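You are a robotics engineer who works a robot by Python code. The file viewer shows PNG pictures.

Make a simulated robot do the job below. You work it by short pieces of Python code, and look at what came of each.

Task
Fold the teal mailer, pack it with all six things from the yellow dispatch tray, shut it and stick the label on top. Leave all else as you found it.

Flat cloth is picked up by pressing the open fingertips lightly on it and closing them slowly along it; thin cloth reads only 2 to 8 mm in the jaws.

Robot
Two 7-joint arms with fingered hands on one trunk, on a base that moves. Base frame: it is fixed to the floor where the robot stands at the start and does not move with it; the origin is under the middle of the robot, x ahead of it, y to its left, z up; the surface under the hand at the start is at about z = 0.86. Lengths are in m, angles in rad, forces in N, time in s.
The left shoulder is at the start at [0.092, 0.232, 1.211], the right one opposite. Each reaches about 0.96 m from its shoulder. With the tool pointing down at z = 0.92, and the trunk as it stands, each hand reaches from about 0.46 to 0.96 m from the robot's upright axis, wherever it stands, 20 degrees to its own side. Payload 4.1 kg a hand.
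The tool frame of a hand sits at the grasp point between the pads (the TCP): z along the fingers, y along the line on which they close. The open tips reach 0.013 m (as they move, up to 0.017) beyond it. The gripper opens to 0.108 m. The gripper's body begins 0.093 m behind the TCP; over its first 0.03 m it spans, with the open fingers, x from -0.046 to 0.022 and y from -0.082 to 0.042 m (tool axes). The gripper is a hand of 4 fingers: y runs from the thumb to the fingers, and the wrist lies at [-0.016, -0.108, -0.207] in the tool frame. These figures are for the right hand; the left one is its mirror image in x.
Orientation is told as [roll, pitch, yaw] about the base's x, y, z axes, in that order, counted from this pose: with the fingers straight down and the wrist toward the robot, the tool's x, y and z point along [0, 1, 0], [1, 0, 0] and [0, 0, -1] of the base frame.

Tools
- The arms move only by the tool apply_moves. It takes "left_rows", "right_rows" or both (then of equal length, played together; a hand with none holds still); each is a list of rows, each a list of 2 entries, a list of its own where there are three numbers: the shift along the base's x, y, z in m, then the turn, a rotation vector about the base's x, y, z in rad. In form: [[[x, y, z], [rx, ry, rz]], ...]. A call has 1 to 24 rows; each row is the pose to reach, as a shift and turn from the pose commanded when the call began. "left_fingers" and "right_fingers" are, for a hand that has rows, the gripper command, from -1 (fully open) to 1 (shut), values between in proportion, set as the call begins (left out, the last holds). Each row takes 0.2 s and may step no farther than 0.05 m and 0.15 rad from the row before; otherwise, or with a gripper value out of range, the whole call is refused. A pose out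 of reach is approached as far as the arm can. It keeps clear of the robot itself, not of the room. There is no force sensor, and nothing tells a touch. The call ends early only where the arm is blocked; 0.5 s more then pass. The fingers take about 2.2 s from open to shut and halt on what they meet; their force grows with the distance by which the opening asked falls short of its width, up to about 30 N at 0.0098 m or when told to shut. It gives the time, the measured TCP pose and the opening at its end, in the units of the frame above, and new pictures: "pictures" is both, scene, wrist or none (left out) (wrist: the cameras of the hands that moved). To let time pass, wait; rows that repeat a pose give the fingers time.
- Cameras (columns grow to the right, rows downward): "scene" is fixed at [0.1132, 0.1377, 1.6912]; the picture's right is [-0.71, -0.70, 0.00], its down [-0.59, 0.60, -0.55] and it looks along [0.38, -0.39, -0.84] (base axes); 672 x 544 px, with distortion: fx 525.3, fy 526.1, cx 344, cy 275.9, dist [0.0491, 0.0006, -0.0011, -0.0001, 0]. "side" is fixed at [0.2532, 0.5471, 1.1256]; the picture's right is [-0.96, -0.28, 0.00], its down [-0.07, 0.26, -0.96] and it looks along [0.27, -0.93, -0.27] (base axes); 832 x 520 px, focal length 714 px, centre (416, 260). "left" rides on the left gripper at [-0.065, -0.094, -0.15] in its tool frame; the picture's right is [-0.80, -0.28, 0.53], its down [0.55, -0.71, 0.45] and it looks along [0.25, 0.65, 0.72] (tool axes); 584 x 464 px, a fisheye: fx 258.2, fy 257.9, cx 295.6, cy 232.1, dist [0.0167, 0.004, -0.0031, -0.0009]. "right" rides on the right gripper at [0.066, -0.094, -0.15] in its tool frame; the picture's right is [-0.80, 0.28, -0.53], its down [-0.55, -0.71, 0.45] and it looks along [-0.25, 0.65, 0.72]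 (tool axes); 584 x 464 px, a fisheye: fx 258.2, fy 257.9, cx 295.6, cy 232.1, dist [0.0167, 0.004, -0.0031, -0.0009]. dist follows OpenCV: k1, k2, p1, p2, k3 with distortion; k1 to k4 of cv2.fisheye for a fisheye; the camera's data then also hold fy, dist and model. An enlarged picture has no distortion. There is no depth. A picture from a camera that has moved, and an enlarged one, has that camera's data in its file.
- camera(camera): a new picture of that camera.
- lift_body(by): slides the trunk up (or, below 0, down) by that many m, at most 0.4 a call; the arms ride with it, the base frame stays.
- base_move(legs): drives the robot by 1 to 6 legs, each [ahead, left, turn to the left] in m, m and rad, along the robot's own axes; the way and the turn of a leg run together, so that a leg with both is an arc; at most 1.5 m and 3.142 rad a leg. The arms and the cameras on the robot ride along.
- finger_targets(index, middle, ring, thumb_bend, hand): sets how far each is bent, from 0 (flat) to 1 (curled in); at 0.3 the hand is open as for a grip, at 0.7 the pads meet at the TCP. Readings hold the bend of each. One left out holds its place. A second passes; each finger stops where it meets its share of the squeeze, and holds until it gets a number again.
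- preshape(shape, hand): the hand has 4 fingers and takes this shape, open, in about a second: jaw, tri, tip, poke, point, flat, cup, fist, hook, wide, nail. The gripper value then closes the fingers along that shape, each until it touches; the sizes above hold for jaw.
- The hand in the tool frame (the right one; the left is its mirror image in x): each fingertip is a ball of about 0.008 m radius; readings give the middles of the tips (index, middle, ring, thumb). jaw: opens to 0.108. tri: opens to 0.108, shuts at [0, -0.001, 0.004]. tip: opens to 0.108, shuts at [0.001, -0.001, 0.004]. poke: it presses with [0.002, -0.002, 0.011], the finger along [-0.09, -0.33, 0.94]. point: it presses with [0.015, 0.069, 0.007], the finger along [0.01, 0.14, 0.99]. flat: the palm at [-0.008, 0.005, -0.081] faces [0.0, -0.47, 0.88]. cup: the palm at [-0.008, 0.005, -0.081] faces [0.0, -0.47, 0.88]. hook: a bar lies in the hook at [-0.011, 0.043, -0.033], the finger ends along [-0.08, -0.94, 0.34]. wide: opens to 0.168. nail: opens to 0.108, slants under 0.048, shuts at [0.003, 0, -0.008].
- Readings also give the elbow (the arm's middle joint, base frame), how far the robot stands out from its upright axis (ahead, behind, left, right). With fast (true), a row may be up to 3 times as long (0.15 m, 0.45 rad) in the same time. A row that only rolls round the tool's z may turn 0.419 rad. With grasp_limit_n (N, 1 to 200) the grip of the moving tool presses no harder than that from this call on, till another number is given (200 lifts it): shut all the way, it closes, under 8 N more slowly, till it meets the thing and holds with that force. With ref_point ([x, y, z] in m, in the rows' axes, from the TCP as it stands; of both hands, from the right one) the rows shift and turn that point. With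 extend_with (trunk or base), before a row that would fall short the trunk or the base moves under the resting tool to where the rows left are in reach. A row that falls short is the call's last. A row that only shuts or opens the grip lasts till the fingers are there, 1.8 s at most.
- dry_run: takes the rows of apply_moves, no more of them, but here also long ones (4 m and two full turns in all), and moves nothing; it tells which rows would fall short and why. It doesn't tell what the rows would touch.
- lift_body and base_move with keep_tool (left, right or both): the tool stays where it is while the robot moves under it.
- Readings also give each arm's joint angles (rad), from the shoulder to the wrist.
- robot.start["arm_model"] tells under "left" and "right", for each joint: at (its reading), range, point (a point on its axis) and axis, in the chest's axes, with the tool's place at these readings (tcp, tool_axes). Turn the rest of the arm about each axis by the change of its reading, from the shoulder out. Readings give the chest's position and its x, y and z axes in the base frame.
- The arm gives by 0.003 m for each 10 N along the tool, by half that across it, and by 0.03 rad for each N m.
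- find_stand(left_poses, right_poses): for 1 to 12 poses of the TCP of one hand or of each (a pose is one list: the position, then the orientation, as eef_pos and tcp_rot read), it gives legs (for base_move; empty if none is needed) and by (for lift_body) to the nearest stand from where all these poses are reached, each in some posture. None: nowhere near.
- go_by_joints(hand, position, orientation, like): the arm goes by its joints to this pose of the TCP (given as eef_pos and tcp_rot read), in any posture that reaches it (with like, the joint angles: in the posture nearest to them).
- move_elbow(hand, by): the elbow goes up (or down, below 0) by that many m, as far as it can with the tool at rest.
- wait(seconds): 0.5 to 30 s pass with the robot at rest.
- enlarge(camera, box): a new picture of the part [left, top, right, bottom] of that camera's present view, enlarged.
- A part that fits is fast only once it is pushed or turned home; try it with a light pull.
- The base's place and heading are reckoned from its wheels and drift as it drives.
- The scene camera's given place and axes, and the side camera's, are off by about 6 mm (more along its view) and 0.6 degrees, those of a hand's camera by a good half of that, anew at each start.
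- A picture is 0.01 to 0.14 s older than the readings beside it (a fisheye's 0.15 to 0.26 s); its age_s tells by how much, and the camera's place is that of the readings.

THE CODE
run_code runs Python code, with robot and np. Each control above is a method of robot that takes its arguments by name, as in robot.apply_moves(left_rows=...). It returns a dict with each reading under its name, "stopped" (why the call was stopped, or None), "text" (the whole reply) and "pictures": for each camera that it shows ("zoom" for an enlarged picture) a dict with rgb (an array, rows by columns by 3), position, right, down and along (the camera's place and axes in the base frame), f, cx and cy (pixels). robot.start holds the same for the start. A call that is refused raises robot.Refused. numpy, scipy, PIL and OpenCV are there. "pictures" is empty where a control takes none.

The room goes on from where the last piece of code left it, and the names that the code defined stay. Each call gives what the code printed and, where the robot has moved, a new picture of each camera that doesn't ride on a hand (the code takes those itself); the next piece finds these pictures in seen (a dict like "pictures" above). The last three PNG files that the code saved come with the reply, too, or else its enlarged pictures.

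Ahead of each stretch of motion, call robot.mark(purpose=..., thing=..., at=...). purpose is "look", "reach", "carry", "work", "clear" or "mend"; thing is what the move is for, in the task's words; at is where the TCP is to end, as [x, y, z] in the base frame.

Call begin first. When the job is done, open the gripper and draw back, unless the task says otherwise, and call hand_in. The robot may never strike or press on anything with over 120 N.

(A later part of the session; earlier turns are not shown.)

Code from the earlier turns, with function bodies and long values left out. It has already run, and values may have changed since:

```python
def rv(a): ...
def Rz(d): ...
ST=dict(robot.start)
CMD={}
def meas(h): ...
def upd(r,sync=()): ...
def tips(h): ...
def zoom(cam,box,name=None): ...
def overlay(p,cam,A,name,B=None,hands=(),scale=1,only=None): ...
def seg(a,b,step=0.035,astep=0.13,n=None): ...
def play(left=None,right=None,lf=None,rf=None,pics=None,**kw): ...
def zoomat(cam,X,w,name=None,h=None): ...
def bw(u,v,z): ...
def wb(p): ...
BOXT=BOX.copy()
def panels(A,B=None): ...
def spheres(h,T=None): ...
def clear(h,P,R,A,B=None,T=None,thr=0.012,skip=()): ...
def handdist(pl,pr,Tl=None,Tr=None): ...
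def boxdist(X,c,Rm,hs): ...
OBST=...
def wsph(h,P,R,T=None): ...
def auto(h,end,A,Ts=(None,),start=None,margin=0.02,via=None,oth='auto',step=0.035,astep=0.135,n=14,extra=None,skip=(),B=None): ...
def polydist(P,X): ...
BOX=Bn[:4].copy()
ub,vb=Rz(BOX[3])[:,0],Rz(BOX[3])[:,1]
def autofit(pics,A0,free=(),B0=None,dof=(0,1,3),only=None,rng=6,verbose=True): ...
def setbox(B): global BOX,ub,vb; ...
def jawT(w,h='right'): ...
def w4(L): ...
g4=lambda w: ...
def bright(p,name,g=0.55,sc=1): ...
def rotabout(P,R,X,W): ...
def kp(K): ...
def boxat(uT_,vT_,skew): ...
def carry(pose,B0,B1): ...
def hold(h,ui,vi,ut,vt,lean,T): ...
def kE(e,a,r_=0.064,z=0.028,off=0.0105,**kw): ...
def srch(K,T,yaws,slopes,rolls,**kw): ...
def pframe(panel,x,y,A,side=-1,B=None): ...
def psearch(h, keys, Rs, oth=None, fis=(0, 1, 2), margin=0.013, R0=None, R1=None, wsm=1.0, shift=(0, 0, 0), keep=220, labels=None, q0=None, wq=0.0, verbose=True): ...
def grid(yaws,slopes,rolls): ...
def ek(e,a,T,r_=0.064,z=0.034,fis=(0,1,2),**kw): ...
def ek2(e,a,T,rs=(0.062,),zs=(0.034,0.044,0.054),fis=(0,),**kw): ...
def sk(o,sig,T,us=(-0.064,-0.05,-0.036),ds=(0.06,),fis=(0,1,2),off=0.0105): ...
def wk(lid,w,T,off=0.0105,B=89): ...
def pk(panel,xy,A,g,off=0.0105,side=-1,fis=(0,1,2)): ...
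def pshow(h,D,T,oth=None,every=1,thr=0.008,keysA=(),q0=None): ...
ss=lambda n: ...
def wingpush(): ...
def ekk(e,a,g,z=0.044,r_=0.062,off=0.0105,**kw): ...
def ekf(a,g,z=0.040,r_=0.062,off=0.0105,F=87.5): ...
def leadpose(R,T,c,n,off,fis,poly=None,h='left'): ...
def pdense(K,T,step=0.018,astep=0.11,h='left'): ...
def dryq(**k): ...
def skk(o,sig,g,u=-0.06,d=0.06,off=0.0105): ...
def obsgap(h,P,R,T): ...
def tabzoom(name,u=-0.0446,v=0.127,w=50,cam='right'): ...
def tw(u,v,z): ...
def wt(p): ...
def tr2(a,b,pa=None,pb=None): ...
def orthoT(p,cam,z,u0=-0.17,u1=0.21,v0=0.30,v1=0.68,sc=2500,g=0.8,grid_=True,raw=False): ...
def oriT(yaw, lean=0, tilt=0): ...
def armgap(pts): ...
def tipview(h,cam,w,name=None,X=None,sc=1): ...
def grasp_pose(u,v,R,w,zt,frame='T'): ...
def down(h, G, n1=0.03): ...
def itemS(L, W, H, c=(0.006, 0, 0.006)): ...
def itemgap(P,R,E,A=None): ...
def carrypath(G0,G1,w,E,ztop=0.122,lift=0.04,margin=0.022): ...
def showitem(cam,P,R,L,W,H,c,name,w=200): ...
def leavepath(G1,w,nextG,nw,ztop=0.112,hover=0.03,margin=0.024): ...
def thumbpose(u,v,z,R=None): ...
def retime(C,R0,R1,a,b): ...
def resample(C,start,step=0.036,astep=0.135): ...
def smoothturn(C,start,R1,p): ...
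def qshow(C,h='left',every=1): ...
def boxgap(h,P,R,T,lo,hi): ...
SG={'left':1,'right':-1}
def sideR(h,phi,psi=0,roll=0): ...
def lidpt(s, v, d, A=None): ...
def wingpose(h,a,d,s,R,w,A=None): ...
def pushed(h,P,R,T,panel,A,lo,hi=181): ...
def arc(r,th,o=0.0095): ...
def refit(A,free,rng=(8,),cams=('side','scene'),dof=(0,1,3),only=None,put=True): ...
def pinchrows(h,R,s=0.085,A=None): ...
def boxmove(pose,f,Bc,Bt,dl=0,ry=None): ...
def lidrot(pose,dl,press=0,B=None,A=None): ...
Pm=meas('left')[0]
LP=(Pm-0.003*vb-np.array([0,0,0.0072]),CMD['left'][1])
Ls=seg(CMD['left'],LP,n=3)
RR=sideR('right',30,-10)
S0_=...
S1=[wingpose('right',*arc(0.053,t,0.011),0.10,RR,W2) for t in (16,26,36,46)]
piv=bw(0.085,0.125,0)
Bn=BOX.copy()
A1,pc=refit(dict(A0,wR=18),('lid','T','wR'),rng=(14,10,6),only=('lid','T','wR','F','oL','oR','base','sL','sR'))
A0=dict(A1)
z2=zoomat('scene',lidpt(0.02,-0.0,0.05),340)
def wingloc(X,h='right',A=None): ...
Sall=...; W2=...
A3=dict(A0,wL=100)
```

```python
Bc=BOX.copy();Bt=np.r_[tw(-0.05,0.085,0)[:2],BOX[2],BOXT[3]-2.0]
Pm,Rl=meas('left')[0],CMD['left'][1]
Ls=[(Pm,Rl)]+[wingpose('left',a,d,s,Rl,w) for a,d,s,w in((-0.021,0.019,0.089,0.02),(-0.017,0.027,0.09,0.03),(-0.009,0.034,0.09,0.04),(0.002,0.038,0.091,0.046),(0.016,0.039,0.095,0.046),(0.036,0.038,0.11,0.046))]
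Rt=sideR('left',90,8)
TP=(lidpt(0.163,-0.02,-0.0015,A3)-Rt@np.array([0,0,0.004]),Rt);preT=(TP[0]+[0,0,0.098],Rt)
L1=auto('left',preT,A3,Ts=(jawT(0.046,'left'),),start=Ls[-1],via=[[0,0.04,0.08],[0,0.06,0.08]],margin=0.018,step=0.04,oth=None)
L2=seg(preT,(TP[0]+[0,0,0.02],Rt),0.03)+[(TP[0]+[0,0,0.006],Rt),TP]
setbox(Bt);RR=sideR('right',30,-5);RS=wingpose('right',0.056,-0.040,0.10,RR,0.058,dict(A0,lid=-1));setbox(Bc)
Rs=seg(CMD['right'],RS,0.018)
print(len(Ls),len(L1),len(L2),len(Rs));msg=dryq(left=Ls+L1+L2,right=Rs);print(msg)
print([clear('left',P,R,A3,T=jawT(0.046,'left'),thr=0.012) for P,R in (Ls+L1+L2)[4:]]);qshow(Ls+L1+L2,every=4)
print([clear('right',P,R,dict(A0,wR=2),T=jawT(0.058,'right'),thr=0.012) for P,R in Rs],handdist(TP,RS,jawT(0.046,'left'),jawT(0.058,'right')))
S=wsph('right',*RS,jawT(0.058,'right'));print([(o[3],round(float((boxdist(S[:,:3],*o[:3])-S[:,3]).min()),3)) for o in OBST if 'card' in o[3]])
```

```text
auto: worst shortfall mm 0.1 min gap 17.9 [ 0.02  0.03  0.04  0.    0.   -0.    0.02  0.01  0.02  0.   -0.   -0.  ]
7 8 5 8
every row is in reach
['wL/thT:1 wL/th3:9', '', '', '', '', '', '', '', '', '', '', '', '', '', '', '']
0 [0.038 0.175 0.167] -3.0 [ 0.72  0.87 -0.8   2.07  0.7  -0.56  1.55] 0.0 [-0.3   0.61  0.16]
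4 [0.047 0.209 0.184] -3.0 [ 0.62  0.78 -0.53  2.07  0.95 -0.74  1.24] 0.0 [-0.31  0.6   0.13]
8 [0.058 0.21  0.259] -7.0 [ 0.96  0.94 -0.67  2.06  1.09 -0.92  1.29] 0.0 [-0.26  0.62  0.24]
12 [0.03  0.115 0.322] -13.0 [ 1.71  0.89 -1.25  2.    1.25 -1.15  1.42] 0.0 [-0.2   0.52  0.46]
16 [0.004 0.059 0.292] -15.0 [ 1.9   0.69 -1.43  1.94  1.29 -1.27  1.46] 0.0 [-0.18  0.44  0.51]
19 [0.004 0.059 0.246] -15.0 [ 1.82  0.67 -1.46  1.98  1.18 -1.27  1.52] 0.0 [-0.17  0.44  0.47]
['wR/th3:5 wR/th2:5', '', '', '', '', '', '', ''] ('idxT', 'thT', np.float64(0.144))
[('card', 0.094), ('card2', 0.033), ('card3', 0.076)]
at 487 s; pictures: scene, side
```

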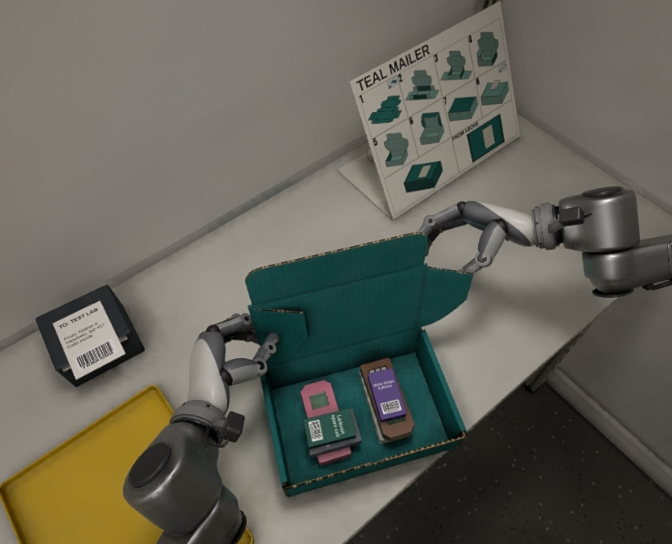

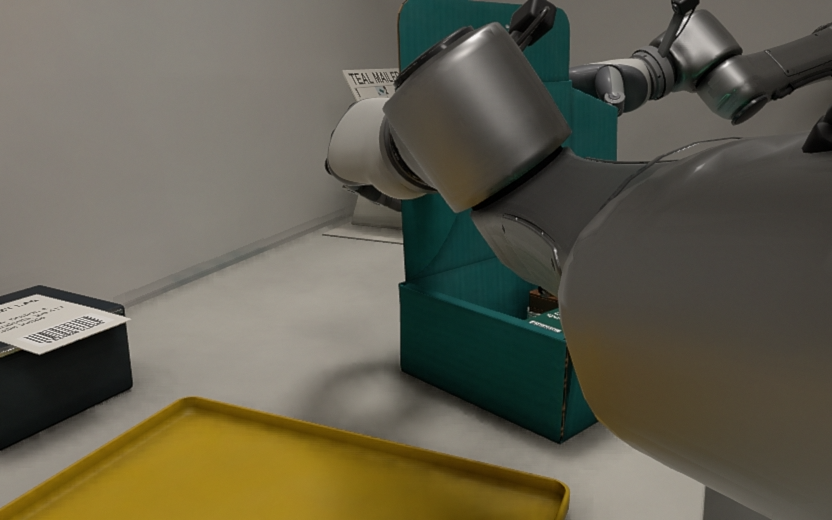

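```python
robot.mark(purpose='clear',thing='left lid wing',at=list(Ls[-1][0]))
r=play(left=[Ls[0]]+Ls,right=Rs,lf=g4(0.046),rf=g4(0.058))
print(ST['left_opening'],ST['right_opening'],ST['time_s'])
A1,pc=refit(dict(A0,wR=3,wL=105),('lid','T','wR','wL'),rng=(14,10,6),only=('lid','T','wR','wL','F','oL','oR','base','sL','sR'))
z2=zoomat('scene',lidpt(0.02,-0.0,0.05),340);overlay(z2,'scene',A1,'a.png',hands=('left','right'));zoom('left',[120,100,460,440],'b.png')
```

```text
0.0482 0.0584 489.7
box [-0.0854  0.1206] -22.73 {'lid': -5.9, 'T': 5.1, 'wR': 1.5, 'wL': 105.0}
at 490 s; pictures: scene, side, a.png, b.png
```

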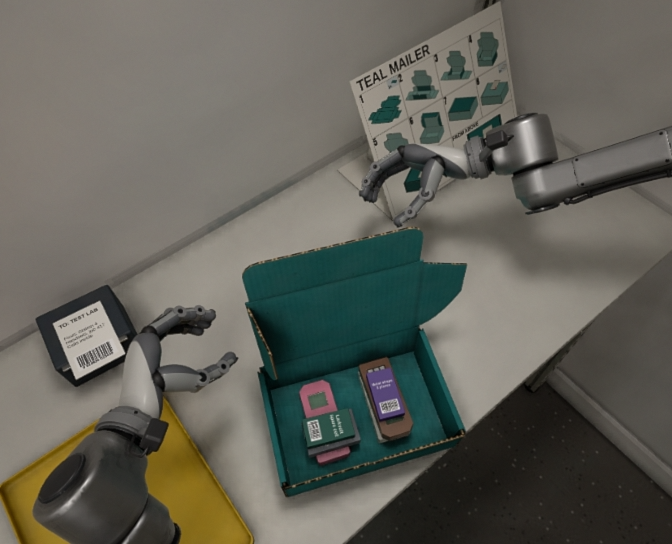

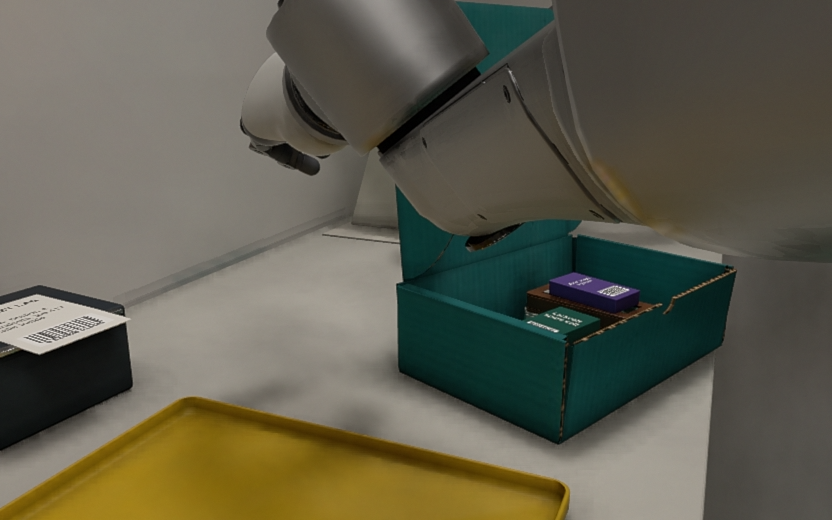

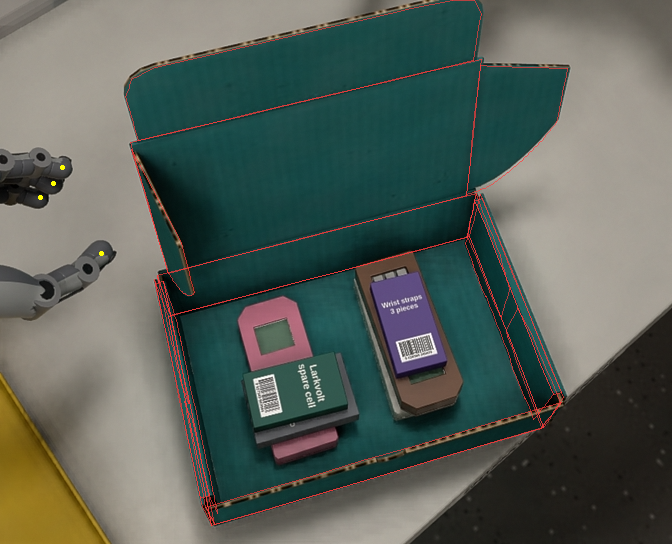

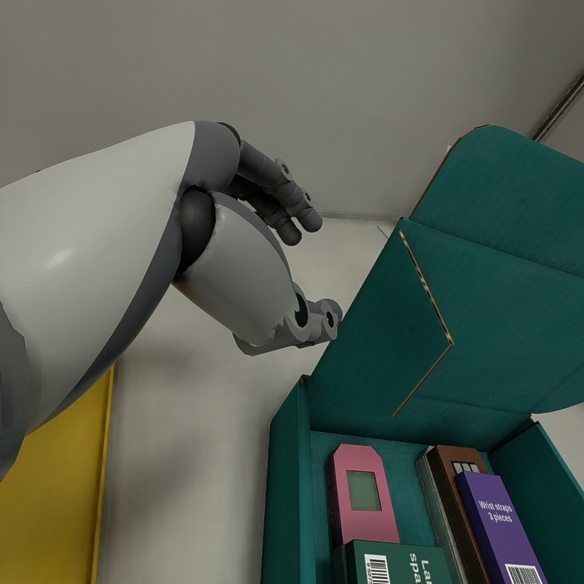

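```python
A0=dict(A1,wL=103);Rt=sideR('left',90,3)
TP=(lidpt(0.163,-0.02,-0.0015)-Rt@np.array([0,0,0.004]),Rt);preT=(TP[0]+[0,0,0.098],Rt)
L1=auto('left',preT,A0,Ts=(jawT(0.046,'left'),),via=[[0,0.04,0.08],[0,0.06,0.08]],margin=0.02,step=0.04)
L2=seg(preT,(TP[0]+[0,0,0.02],Rt),0.03)+[(TP[0]+[0,0,0.006],Rt),TP]
msg=dryq(left=L1+L2);print(msg,[clear('left',P,R,A0,T=jawT(0.046,'left'),thr=0.012) for P,R in (L1+L2)])
if 'every row' in msg:
    robot.mark(purpose='reach',thing='mailer lid (hold)',at=list(TP[0]))
    r=play(left=L1+L2)
    print(ST['left_joint angles'],(meas('left')[0]-CMD['left'][0]).round(4),wingloc(tips('left'),'left').round(4))
    r=play(left=[TP],lf=1,grasp_limit_n=30)
    print(ST['left_opening'],(meas('left')[0]-CMD['left'][0]).round(4),wingloc(tips('left'),'left').round(4))
    z1=zoomat('side',bw(0.02,0,0.15),420);overlay(z1,'side',A0,'a.png',hands=('left',));zoom('right',[60,100,400,440],'b.png')
```

```text
auto: worst shortfall mm 0.0 min gap 20.0 [ 0.04  0.03  0.08 -0.   -0.    0.    0.03  0.02  0.05 -0.   -0.    0.  ]
every row is in reach ['', '', '', '', '', '', '', '', '', '', '', '', '']
[2.393, 0.574, -2.185, 1.99, 1.335, -0.538, 1.684] [-0.0005  0.0015 -0.0001] [[-0.148  -0.0321  0.1674]
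 [-0.1292 -0.0306  0.1668]
 [-0.1125 -0.0295  0.1705]
 [-0.1406  0.032   0.1607]]
0.0 [-0.0009  0.0015 -0.0002] [[-0.1495 -0.0056  0.1634]
 [-0.1313 -0.0052  0.164 ]
 [-0.1126 -0.0052  0.1662]
 [-0.143   0.0094  0.1623]]
at 496 s; pictures: scene, side, a.png, b.png
```

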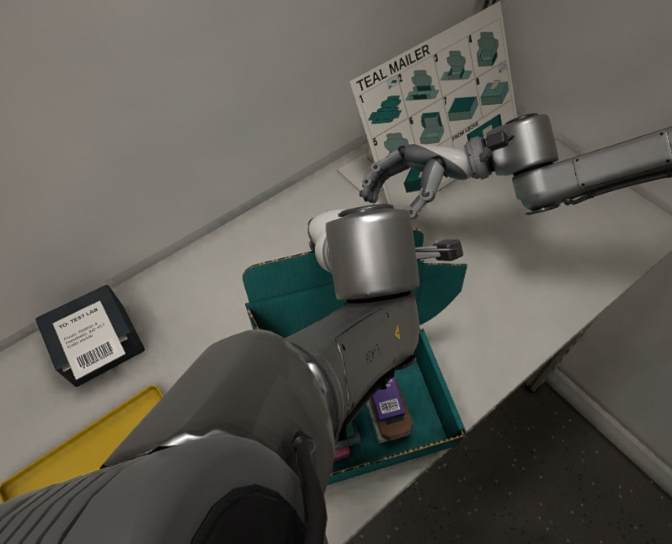

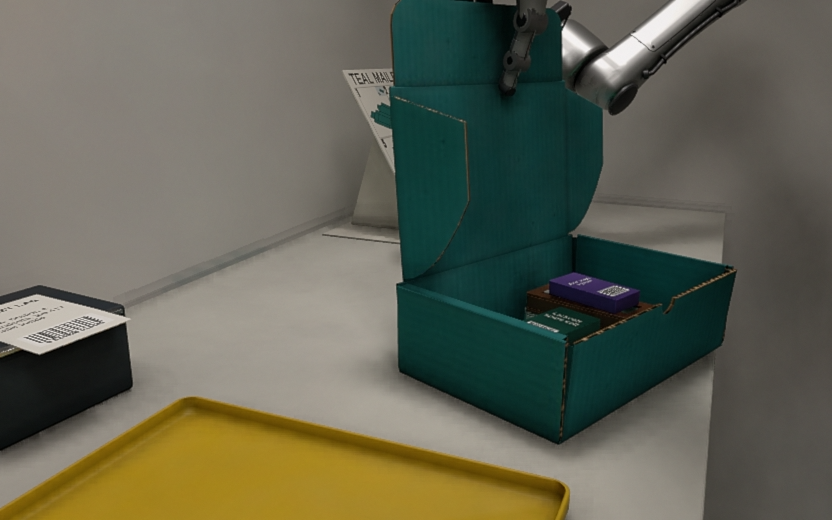

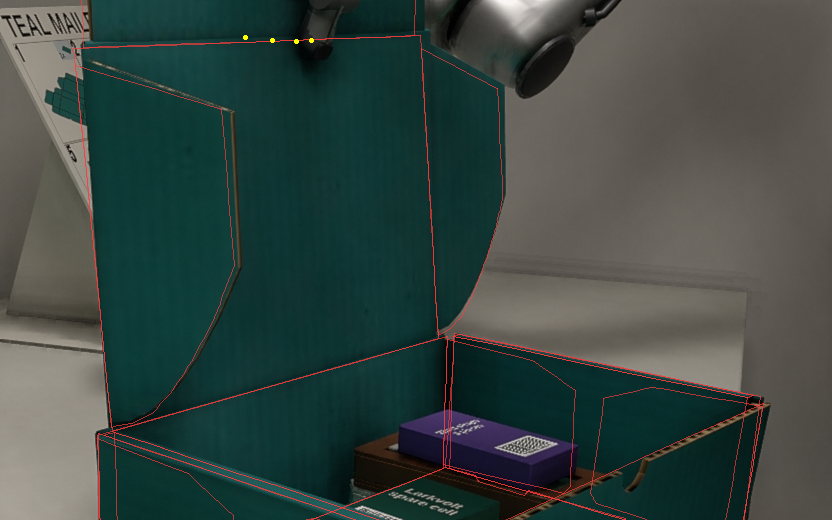

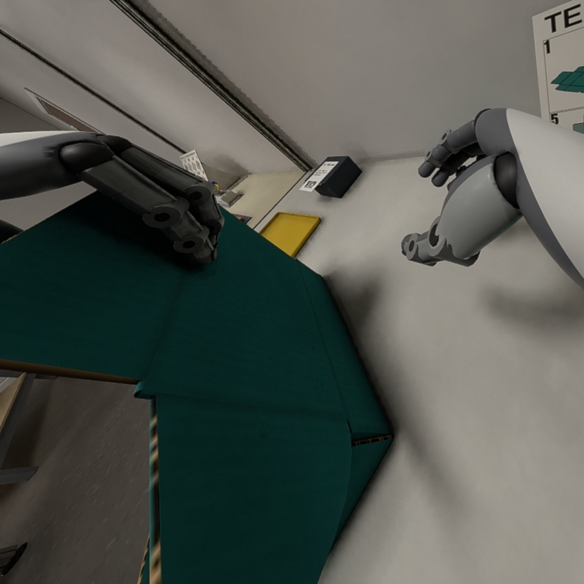

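```python
Bc=BOX.copy();ML=CMD['left']
fs=[0.06,0.18,0.34,0.5,0.66,0.82,0.94,1.0]
Ls=[boxmove((ML[0]+[0,0,0.0005],ML[1]),f,Bc,Bt,0,22) for f in fs]
msg=dryq(left=Ls);print(msg,handdist(Ls[-1],CMD['right']))
if 'every row' in msg:
    robot.mark(purpose='mend',thing='mailer (turn it square, off the table edge)',at=list(Ls[-1][0]))
    r=play(left=Ls)
    print(ST['left_opening'],ST['left_joint angles'],(meas('left')[0]-CMD['left'][0]).round(4))
    setbox(Bt);z1=zoomat('side',bw(0.02,0,0.15),420);overlay(z1,'side',A0,'a.png',hands=('left',));zoom('right',[60,100,400,440],'b.png')
```

```text
every row is in reach ('idxT', 'thT', np.float64(0.148))
0.0 [2.381, 0.442, -2.187, 1.792, 1.573, -0.719, 1.803] [ 0.001   0.0007 -0.0008]
at 498 s; pictures: scene, side, a.png, b.png
```

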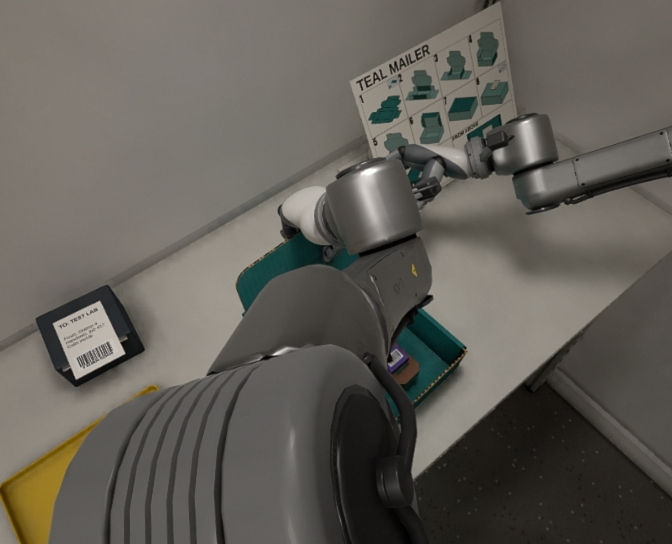

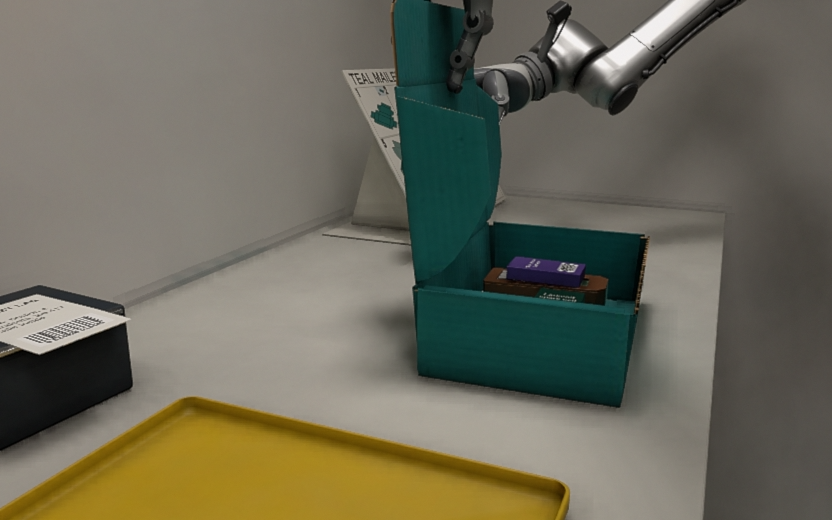

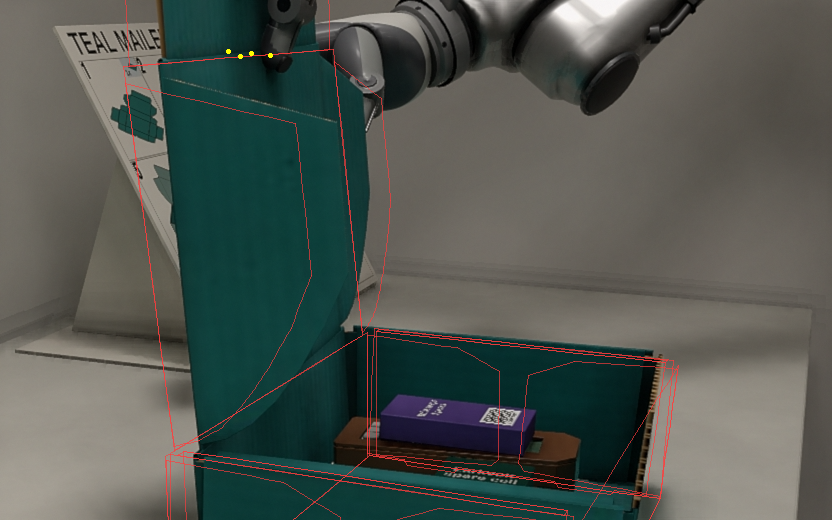

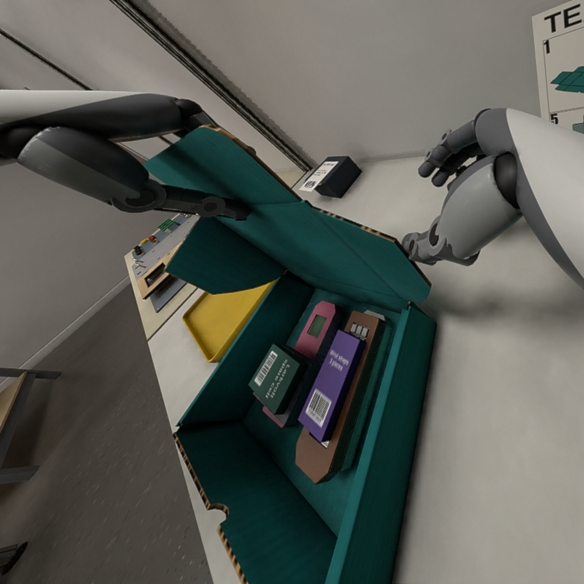

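```python
def refit2(A,free,pc,rng=(14,10,6),only=None,dof=(0,1,3),B=None):
    B=BOX.copy() if B is None else B
    for g in rng: B,A=autofit(pc,A,free=free,B0=B,rng=g,dof=dof,only=only,verbose=False)
    print('box',wt(B[:3])[:2].round(4),round(B[3]-BOXT[3],2),{k:round(A[k],1) for k in free});setbox(B[:4]);return A
piv=lidpt(0.163,-0.02,0);Bn=BOX.copy();Bn[:3]=piv+Rz(5)@(BOX[:3]-piv);Bn[3]+=5;Bn[2]=BOX[2];setbox(Bn)
pc={'side':zoom('side',[330,0,730,420]),'right':zoom('right',[60,100,400,440]),'scene':zoom('scene',[220,220,500,440])}
A1=refit2(dict(A0,lid=-4),('lid','T','wR'),pc,only=('lid','T','wR','F','oL','oR','base','sL','sR'))
overlay(pc['side'],'side',A1,'a.png',hands=('left',));overlay(pc['right'],'right',A1,'b.png',hands=('left','right'));overlay(pc['scene'],'scene',A1,'c.png')
print(wingloc(tips('right'),'right',A1).round(4),wingloc(tips('left'),'left',A1).round(4))
```

```text
box [-0.0509  0.0722] 4.46 {'lid': -6.1, 'T': 3.9, 'wR': 6.0}
[[ 0.0534 -0.0854  0.1186]
 [ 0.0617 -0.0862  0.1039]
 [ 0.0752 -0.0888  0.0908]
 [ 0.0583 -0.0122  0.0982]] [[-0.148  -0.0051  0.165 ]
 [-0.1326 -0.0061  0.1643]
 [-0.115  -0.0063  0.1671]
 [-0.1423  0.0064  0.1625]]
at 498 s; pictures: a.png, b.png, c.png
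```

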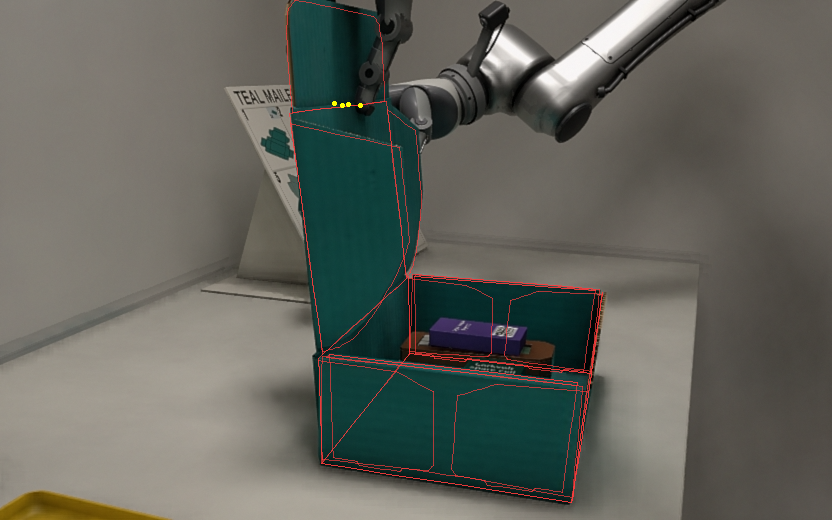

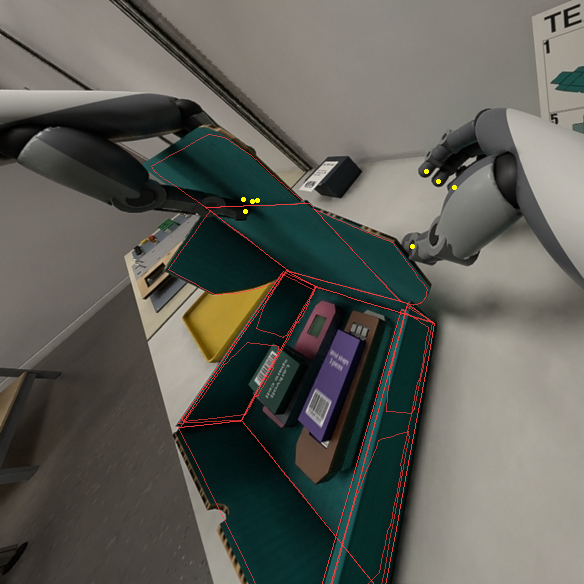

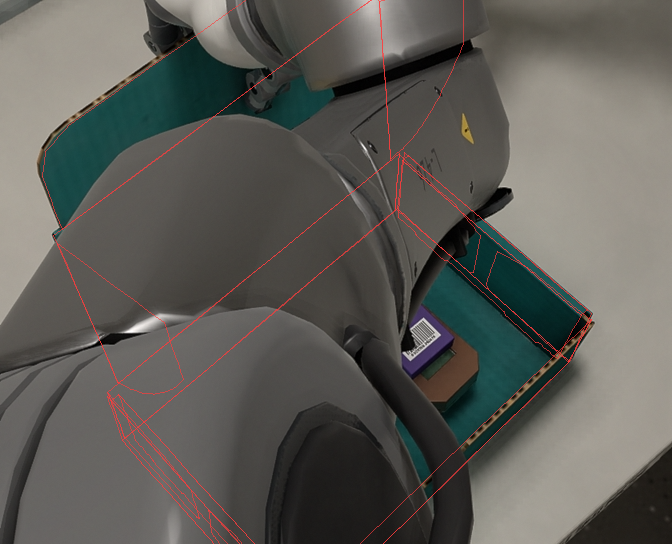

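```python
A0=dict(A1);ML=(meas('left')[0],CMD['left'][1])
Ls=[lidrot(ML,0.3,0.0025),lidrot(ML,1.5,0.005),lidrot(ML,3.5,0.007),lidrot(ML,5,0.008)]
A2=dict(A0,lid=A0['lid']+5);W2=0.058
RR=sideR('right',30,-3);Rm_=[x[1] for x in seg((np.zeros(3),CMD['right'][1]),(np.zeros(3),RR),n=2)]
S1=[wingpose('right',0.055,-0.012,0.10,Rm_[0],W2,A2)]+[wingpose('right',*arc(0.053,t,0.011),0.10,RR,W2,A2) for t in (10,22,34,46)]
print(dryq(left=Ls,right=S1))
robot.mark(purpose='work',thing='mailer (press it down by the lid)',at=list(Ls[-1][0]))
r=play(left=Ls)
print('left dev',((meas('left')[0]-CMD['left'][0])@Rz(BOX[3])).round(4))
robot.mark(purpose='work',thing='right lid wing',at=list(S1[-1][0]))
r=play(right=S1)
print('left dev',((meas('left')[0]-CMD['left'][0])@Rz(BOX[3])).round(4),ST['right_joint angles'])
pc={'side':zoom('side',[330,0,730,420]),'right':zoom('right',[60,100,400,440]),'scene':zoom('scene',[220,220,500,440])}
overlay(pc['side'],'side',dict(A2,wR=46),'a.png',hands=('left',));overlay(pc['right'],'right',dict(A2,wR=46),'b.png',hands=('left','right'))
```

```text
every row is in reach
left dev [-0.0004  0.0003  0.0059]
left dev [-0.0006  0.      0.0057] [1.641, 1.391, -2.105, 1.908, 0.922, 0.333, 1.873]
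at 501 s; pictures: scene, side, a.png, b.png
```

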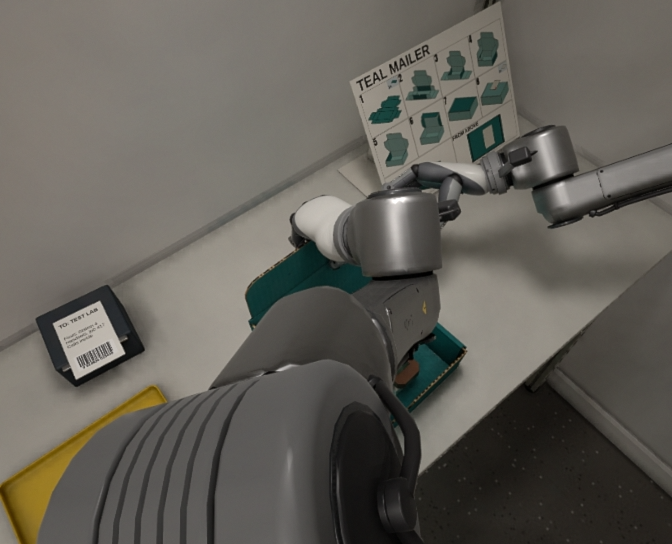

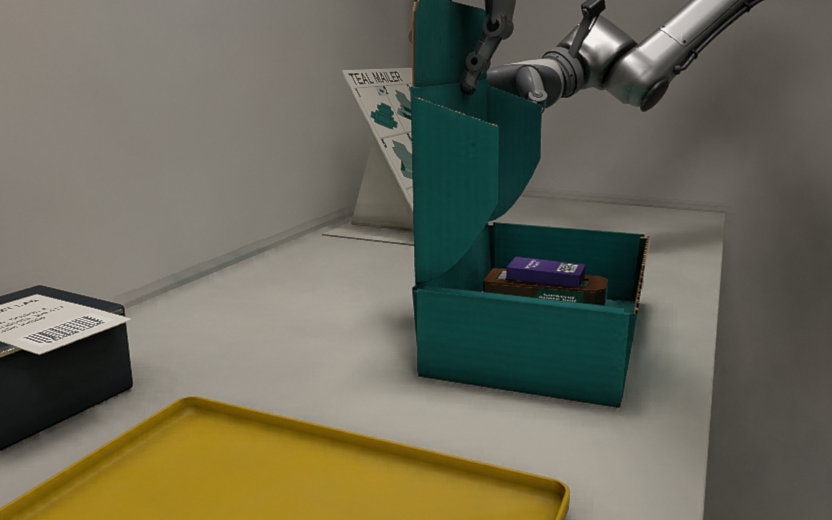

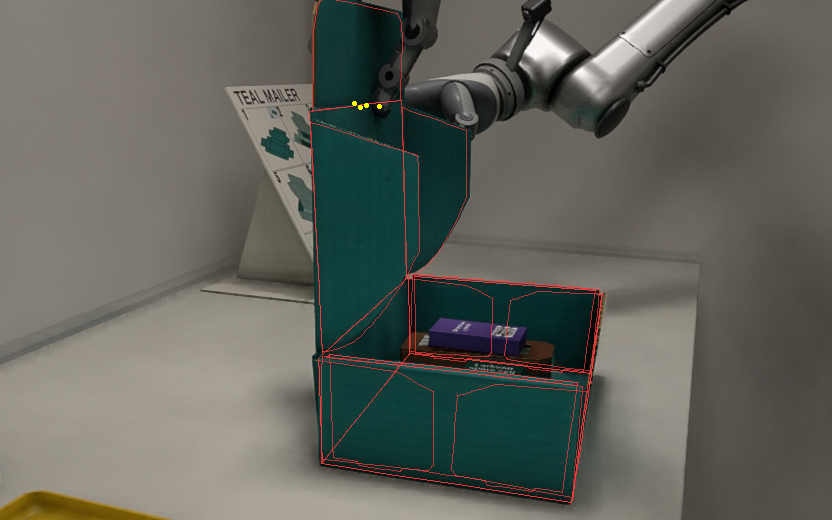

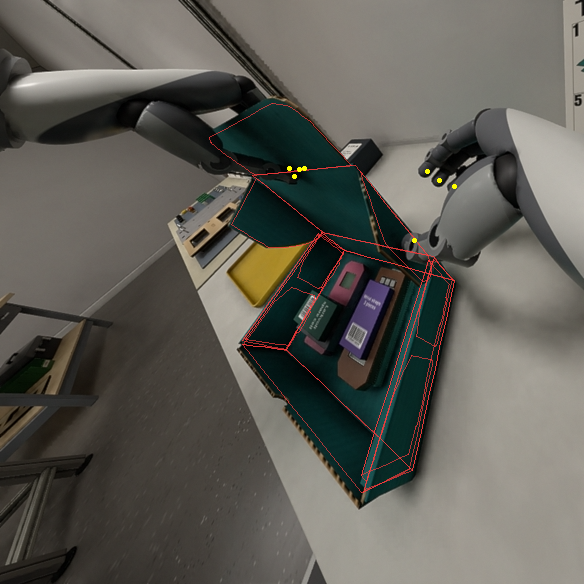

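```python
A0=dict(A2)
S1=[wingpose('right',*arc(r_,t,0.011),0.10,RR,W2) for t,r_ in ((61,0.052),(77,0.051),(93,0.050),(109,0.050),(125,0.050),(140,0.050))]
n_=lidpt(0,0,1)-lidpt(0,0,0);n_/=np.linalg.norm(n_)
Pf=wingpose('right',-0.035,0.0145,0.10,RR,0.010)
print('TCP a,d,s',wingloc(np.array([S1[-1][0],Pf[0]])).round(4),wingloc(jawT(0.010,'right')@RR.T+Pf[0]).round(4))
print(dryq(right=S1+[Pf]),[handdist(CMD['left'],p,None,jawT(W2,'right')) for p in (S1[-2],S1[-1],Pf)])
print([clear('right',P,R,A0,T=jawT(W2,'right'),thr=0.012,skip=('wR',)) for P,R in S1])
r=play(right=S1)
print('left dev',((meas('left')[0]-CMD['left'][0])@Rz(BOX[3])).round(4),'right',((meas('right')[0]-CMD['right'][0])@Rz(BOX[3])).round(4))
robot.mark(purpose='work',thing='right lid wing (crease)',at=list(Pf[0]))
r=play(right=seg(S1[-1],Pf,n=3)+[Pf]*4,rf=1,grasp_limit_n=30)
print('left dev',((meas('left')[0]-CMD['left'][0])@Rz(BOX[3])).round(4),'right',((meas('right')[0]-CMD['right'][0])@Rz(BOX[3])).round(4),ST['right_opening'],wingloc(tips('right')).round(4),ST['time_s'])
pc={'side':zoom('side',[330,0,730,420]),'right':zoom('right',[60,100,400,440])}
overlay(pc['side'],'side',dict(A0,wR=170),'a.png',hands=('left',));overlay(pc['right'],'right',dict(A0,wR=170),'b.png',hands=('left','right'))
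```

```text
TCP a,d,s [[-0.0322  0.0038  0.1067]
 [-0.0329  0.0006  0.1022]] [[-0.0417 -0.0116  0.1087]
 [-0.0322 -0.0132  0.0922]
 [-0.0197 -0.0147  0.0786]
 [-0.035   0.0145  0.1   ]]
every row is in reach [('idxT', 'idxT', np.float64(0.065)), ('idxT', 'idxT', np.float64(0.058)), ('idxT', 'idxT', np.float64(0.062))]
['', '', '', '', '', '']
left dev [ 0.0002 -0.0018  0.0063] right [-0.0011 -0.0007  0.0003]
left dev [ 0.0001 -0.0016  0.0062] right [-0.0001 -0.0004  0.0021] 0.0313 [[-0.0399 -0.0125  0.1105]
 [-0.0327 -0.0108  0.0938]
 [-0.0183 -0.0099  0.08  ]
 [-0.0307  0.041   0.0975]] 504.7
at 505 s; pictures: scene, side, a.png, b.png
```

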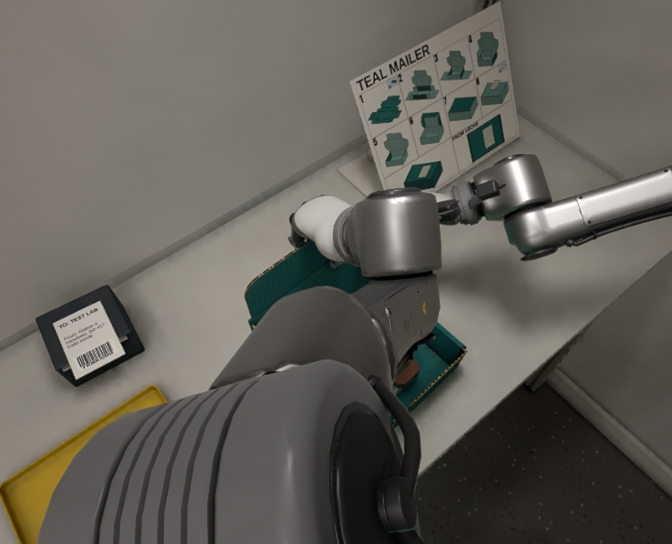

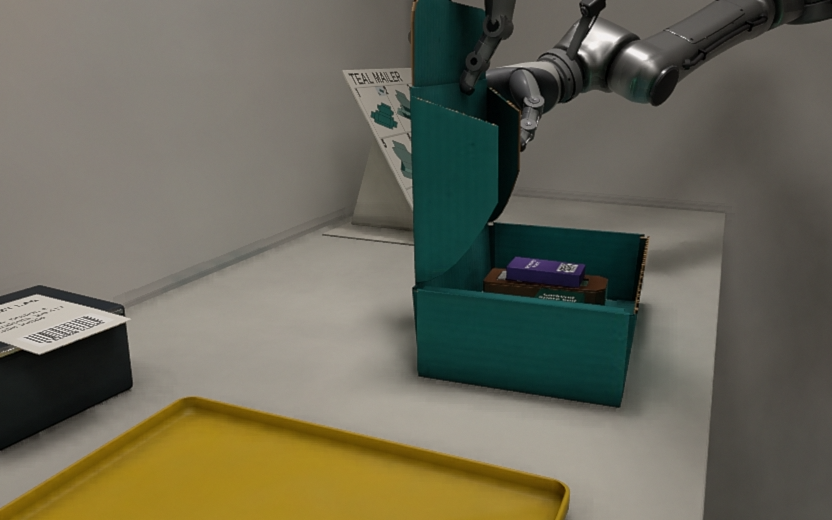

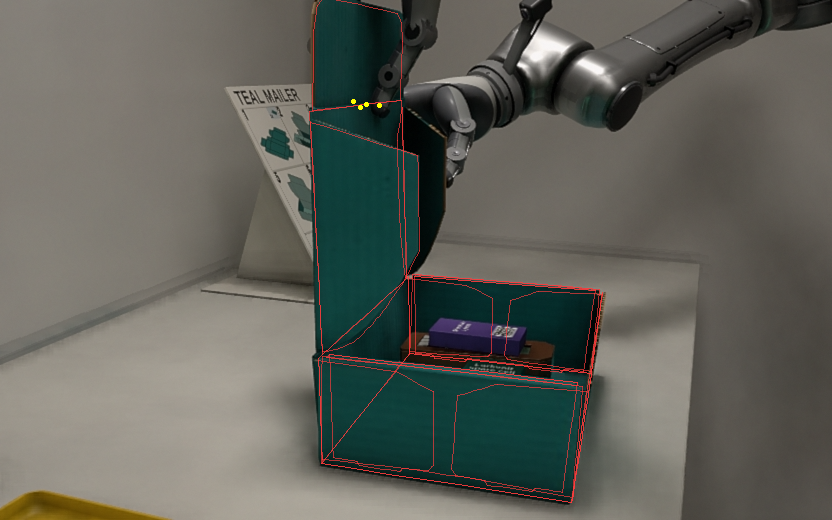

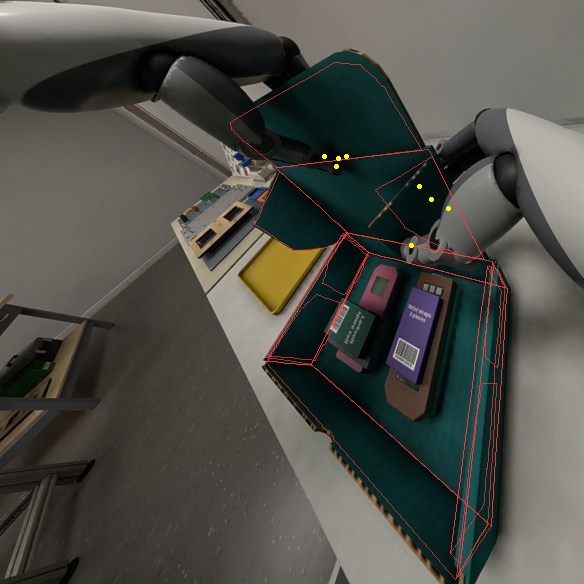

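```python
upd(robot.wait(seconds=1.5))
print('left dev',((meas('left')[0]-CMD['left'][0])@Rz(BOX[3])).round(4),'right',((meas('right')[0]-CMD['right'][0])@Rz(BOX[3])).round(4),ST['right_opening'],ST['right_bend'],wingloc(tips('right')).round(4),ST['time_s'])
pc={'side':zoom('side',[330,0,730,420]),'right':zoom('right',[60,100,400,440])}
overlay(pc['side'],'side',dict(A0,wR=170),'a.png',hands=('left',));overlay(pc['right'],'right',dict(A0,wR=170),'b.png',hands=('left','right'))
```

```text
left dev [-0.0017 -0.0021  0.0057] right [ 0.0013 -0.0025  0.0004] 0.0029 [0.71, 0.71, 0.72, 0.59] [[-0.0389 -0.002   0.1083]
 [-0.0291 -0.0025  0.093 ]
 [-0.0158 -0.0049  0.0802]
 [-0.0301  0.0152  0.1017]] 506.2
at 506 s; pictures: scene, side, a.png, b.png
```

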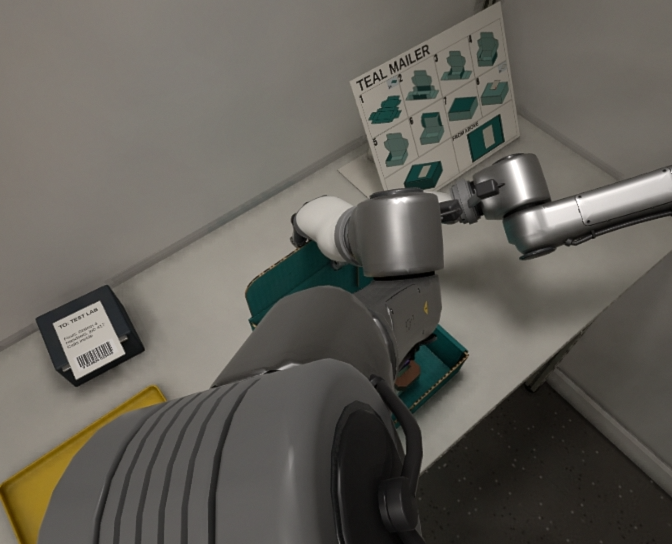

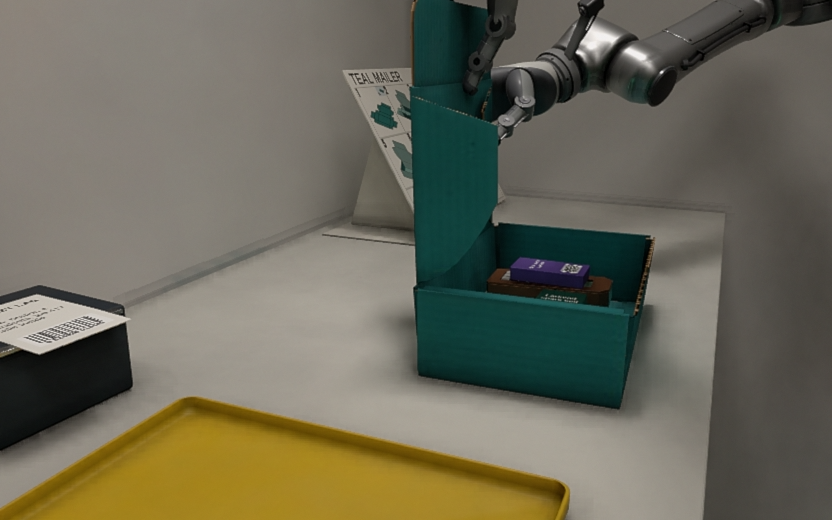

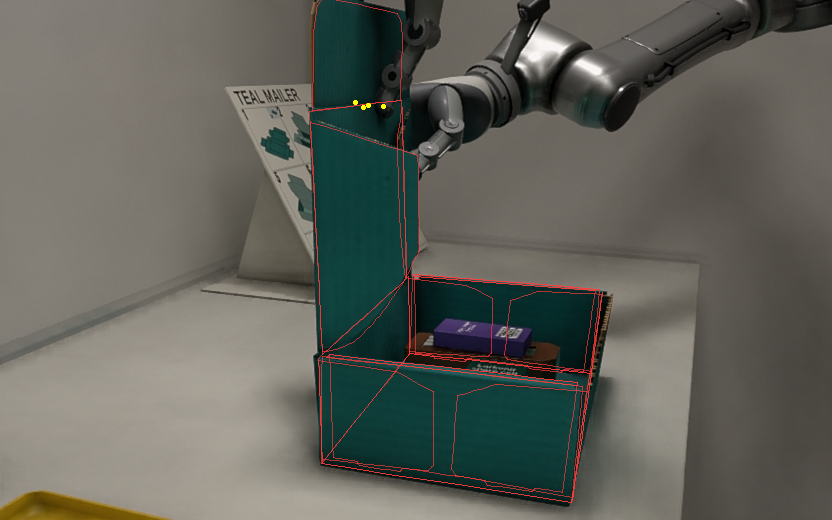

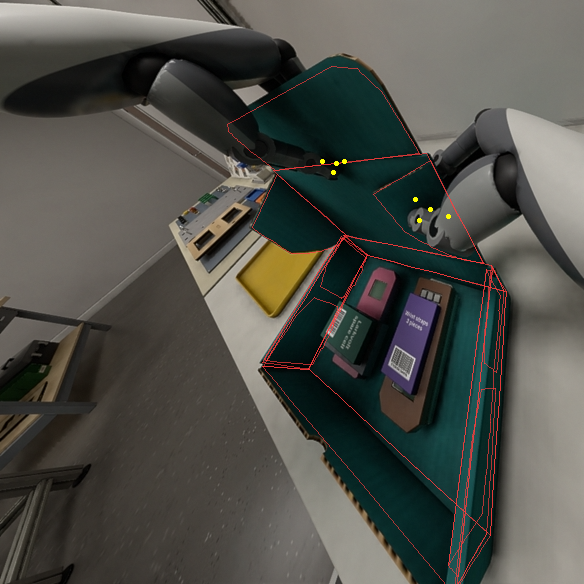

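```python
pc={'side':zoom('side',[330,0,730,420]),'right':zoom('right',[60,100,400,440]),'scene':zoom('scene',[220,220,500,440])}
A1=refit2(dict(A0,wR=170),('lid','T','wL'),pc,rng=(8,5),only=('lid','T','wL','oL','oR','base','sL','sR'));A0=dict(A1)
WF=0.065;TF_=jawT(WF,'left');VF=-0.035
def flappose(th,r,gam,A,v=VF,psi=0,ds=0,dd=0):
    lam=A['B']+A['lid']-90;R=rv(-vb*np.radians(lam-gam))@sideR('left',90,psi)
    a,d=arc(r,th,0.011);return lidpt(0.1635+a+ds,v,d+dd,A)-R@TF_[3],R
def lidA(phi,T,A=None):
    A=A0 if A is None else A;return dict(A,lid=180-phi-A['B'],T=T,wR=100)
Ta=5;C=[]
for th,r_,dd in((0,0.054,-0.016),(0,0.054,-0.004),(15,0.054,0),(30,0.053,0),(45,0.052,0),(60,0.051,0),(75,0.05,0),(90,0.049,0),(106,0.048,0)):
    P,R=flappose(th,r_,15,A0,dd=dd);C.append((P,R));x=pushed('left',P,R,TF_,'T',A0,Ta);Ta=x if x is not None else Ta
    print(th,Ta,clear('left',P,R,dict(A0,T=Ta),T=TF_,thr=0.012,skip=('T',)),handdist((P,R),CMD['right'],TF_,None))
D=[]
for phi,gam in((86,17),(78,20),(70,23),(62,26),(54,29),(46,32),(38,34),(31,35),(25,36),(21,36)):
    A=lidA(phi,106);P,R=flappose(106,0.047,gam,A);D.append((P,R));print(phi,clear('left',P,R,A,T=TF_,thr=0.012),wb(panels(A)['T'][3]).round(3))
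print(dryq(left=C+D));qshow(C+D,every=3)
```

```text
box [-0.0537  0.076 ] 2.61 {'lid': -0.6, 'T': 1.7, 'wL': 104.0}
0 5.0  ('thT', 'idx2', np.float64(0.1))
0 5.0  ('idxT', 'idx1', np.float64(0.097))
15 14.0  ('idxT', 'idx2', np.float64(0.088))
30 29.0  ('idxT', 'idx2', np.float64(0.081))
45 44.0  ('idxT', 'idx2', np.float64(0.072))
60 59.0  ('idxT', 'idx2', np.float64(0.063))
75 74.0  ('idxT', 'idx3', np.float64(0.053))
90 88.0  ('idxT', 'idxT', np.float64(0.043))
106 104.0  ('idxT', 'idxT', np.float64(0.034))
86 T/thT:3 [0.01  0.094 0.219]
78 T/thT:3 [-0.009  0.094  0.207]
70 T/thT:3 [-0.025  0.094  0.192]
62 T/thT:3 [-0.04   0.094  0.175]
54 T/thT:3 [-0.052  0.094  0.157]
46 lid/idxT:11 lid/midT:12 T/thT:3 [-0.061  0.094  0.137]
38 lid/idxT:10 lid/midT:10 T/thT:3 [-0.067  0.094  0.115]
31 lid/idxT:9 lid/midT:9 lid/ringT:12 T/thT:3 [-0.07   0.094  0.096]
25 lid/idxT:8 lid/midT:9 lid/ringT:11 T/thT:3 [-0.071  0.094  0.08 ]
21 F/thT:7 F/th3:11 lid/idxT:8 lid/midT:9 lid/ringT:11 T/thT:3 [-0.07   0.094  0.069]
every row is in reach
0 [0.113 0.045 0.286] 3.0 [ 1.92  0.36 -1.44  1.11  1.65 -1.45  1.16] 0.0 [-0.16  0.31  0.48]
3 [0.069 0.043 0.286] 3.0 [ 1.95  0.45 -1.46  1.35  1.68 -1.43  1.32] 0.0 [-0.16  0.34  0.5 ]
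6 [0.039 0.042 0.26 ] 3.0 [ 1.93  0.49 -1.49  1.52  1.65 -1.39  1.44] 0.0 [-0.16  0.36  0.5 ]
9 [0.017 0.041 0.232] 3.0 [ 1.91  0.52 -1.52  1.72  1.51 -1.34  1.62] 0.0 [-0.16  0.37  0.5 ]
12 [-0.042  0.038  0.205] 3.0 [ 1.91  0.54 -1.6   2.08  1.15 -1.43  2.04] 0.0 [-0.16  0.38  0.49]
15 [-0.083  0.036  0.157] 3.0 [ 1.85  0.41 -1.74  2.27  0.79 -1.7   2.36] 0.0 [-0.15  0.34  0.45]
18 [-0.099  0.035  0.118] 3.0 [ 1.71  0.25 -1.9   2.27  0.49 -2.01  2.49] 0.003 [-0.14  0.3   0.38]
at 506 s; pictures: scene, side, 917_zoom.png, 918_zoom.png, 919_zoom.png
```

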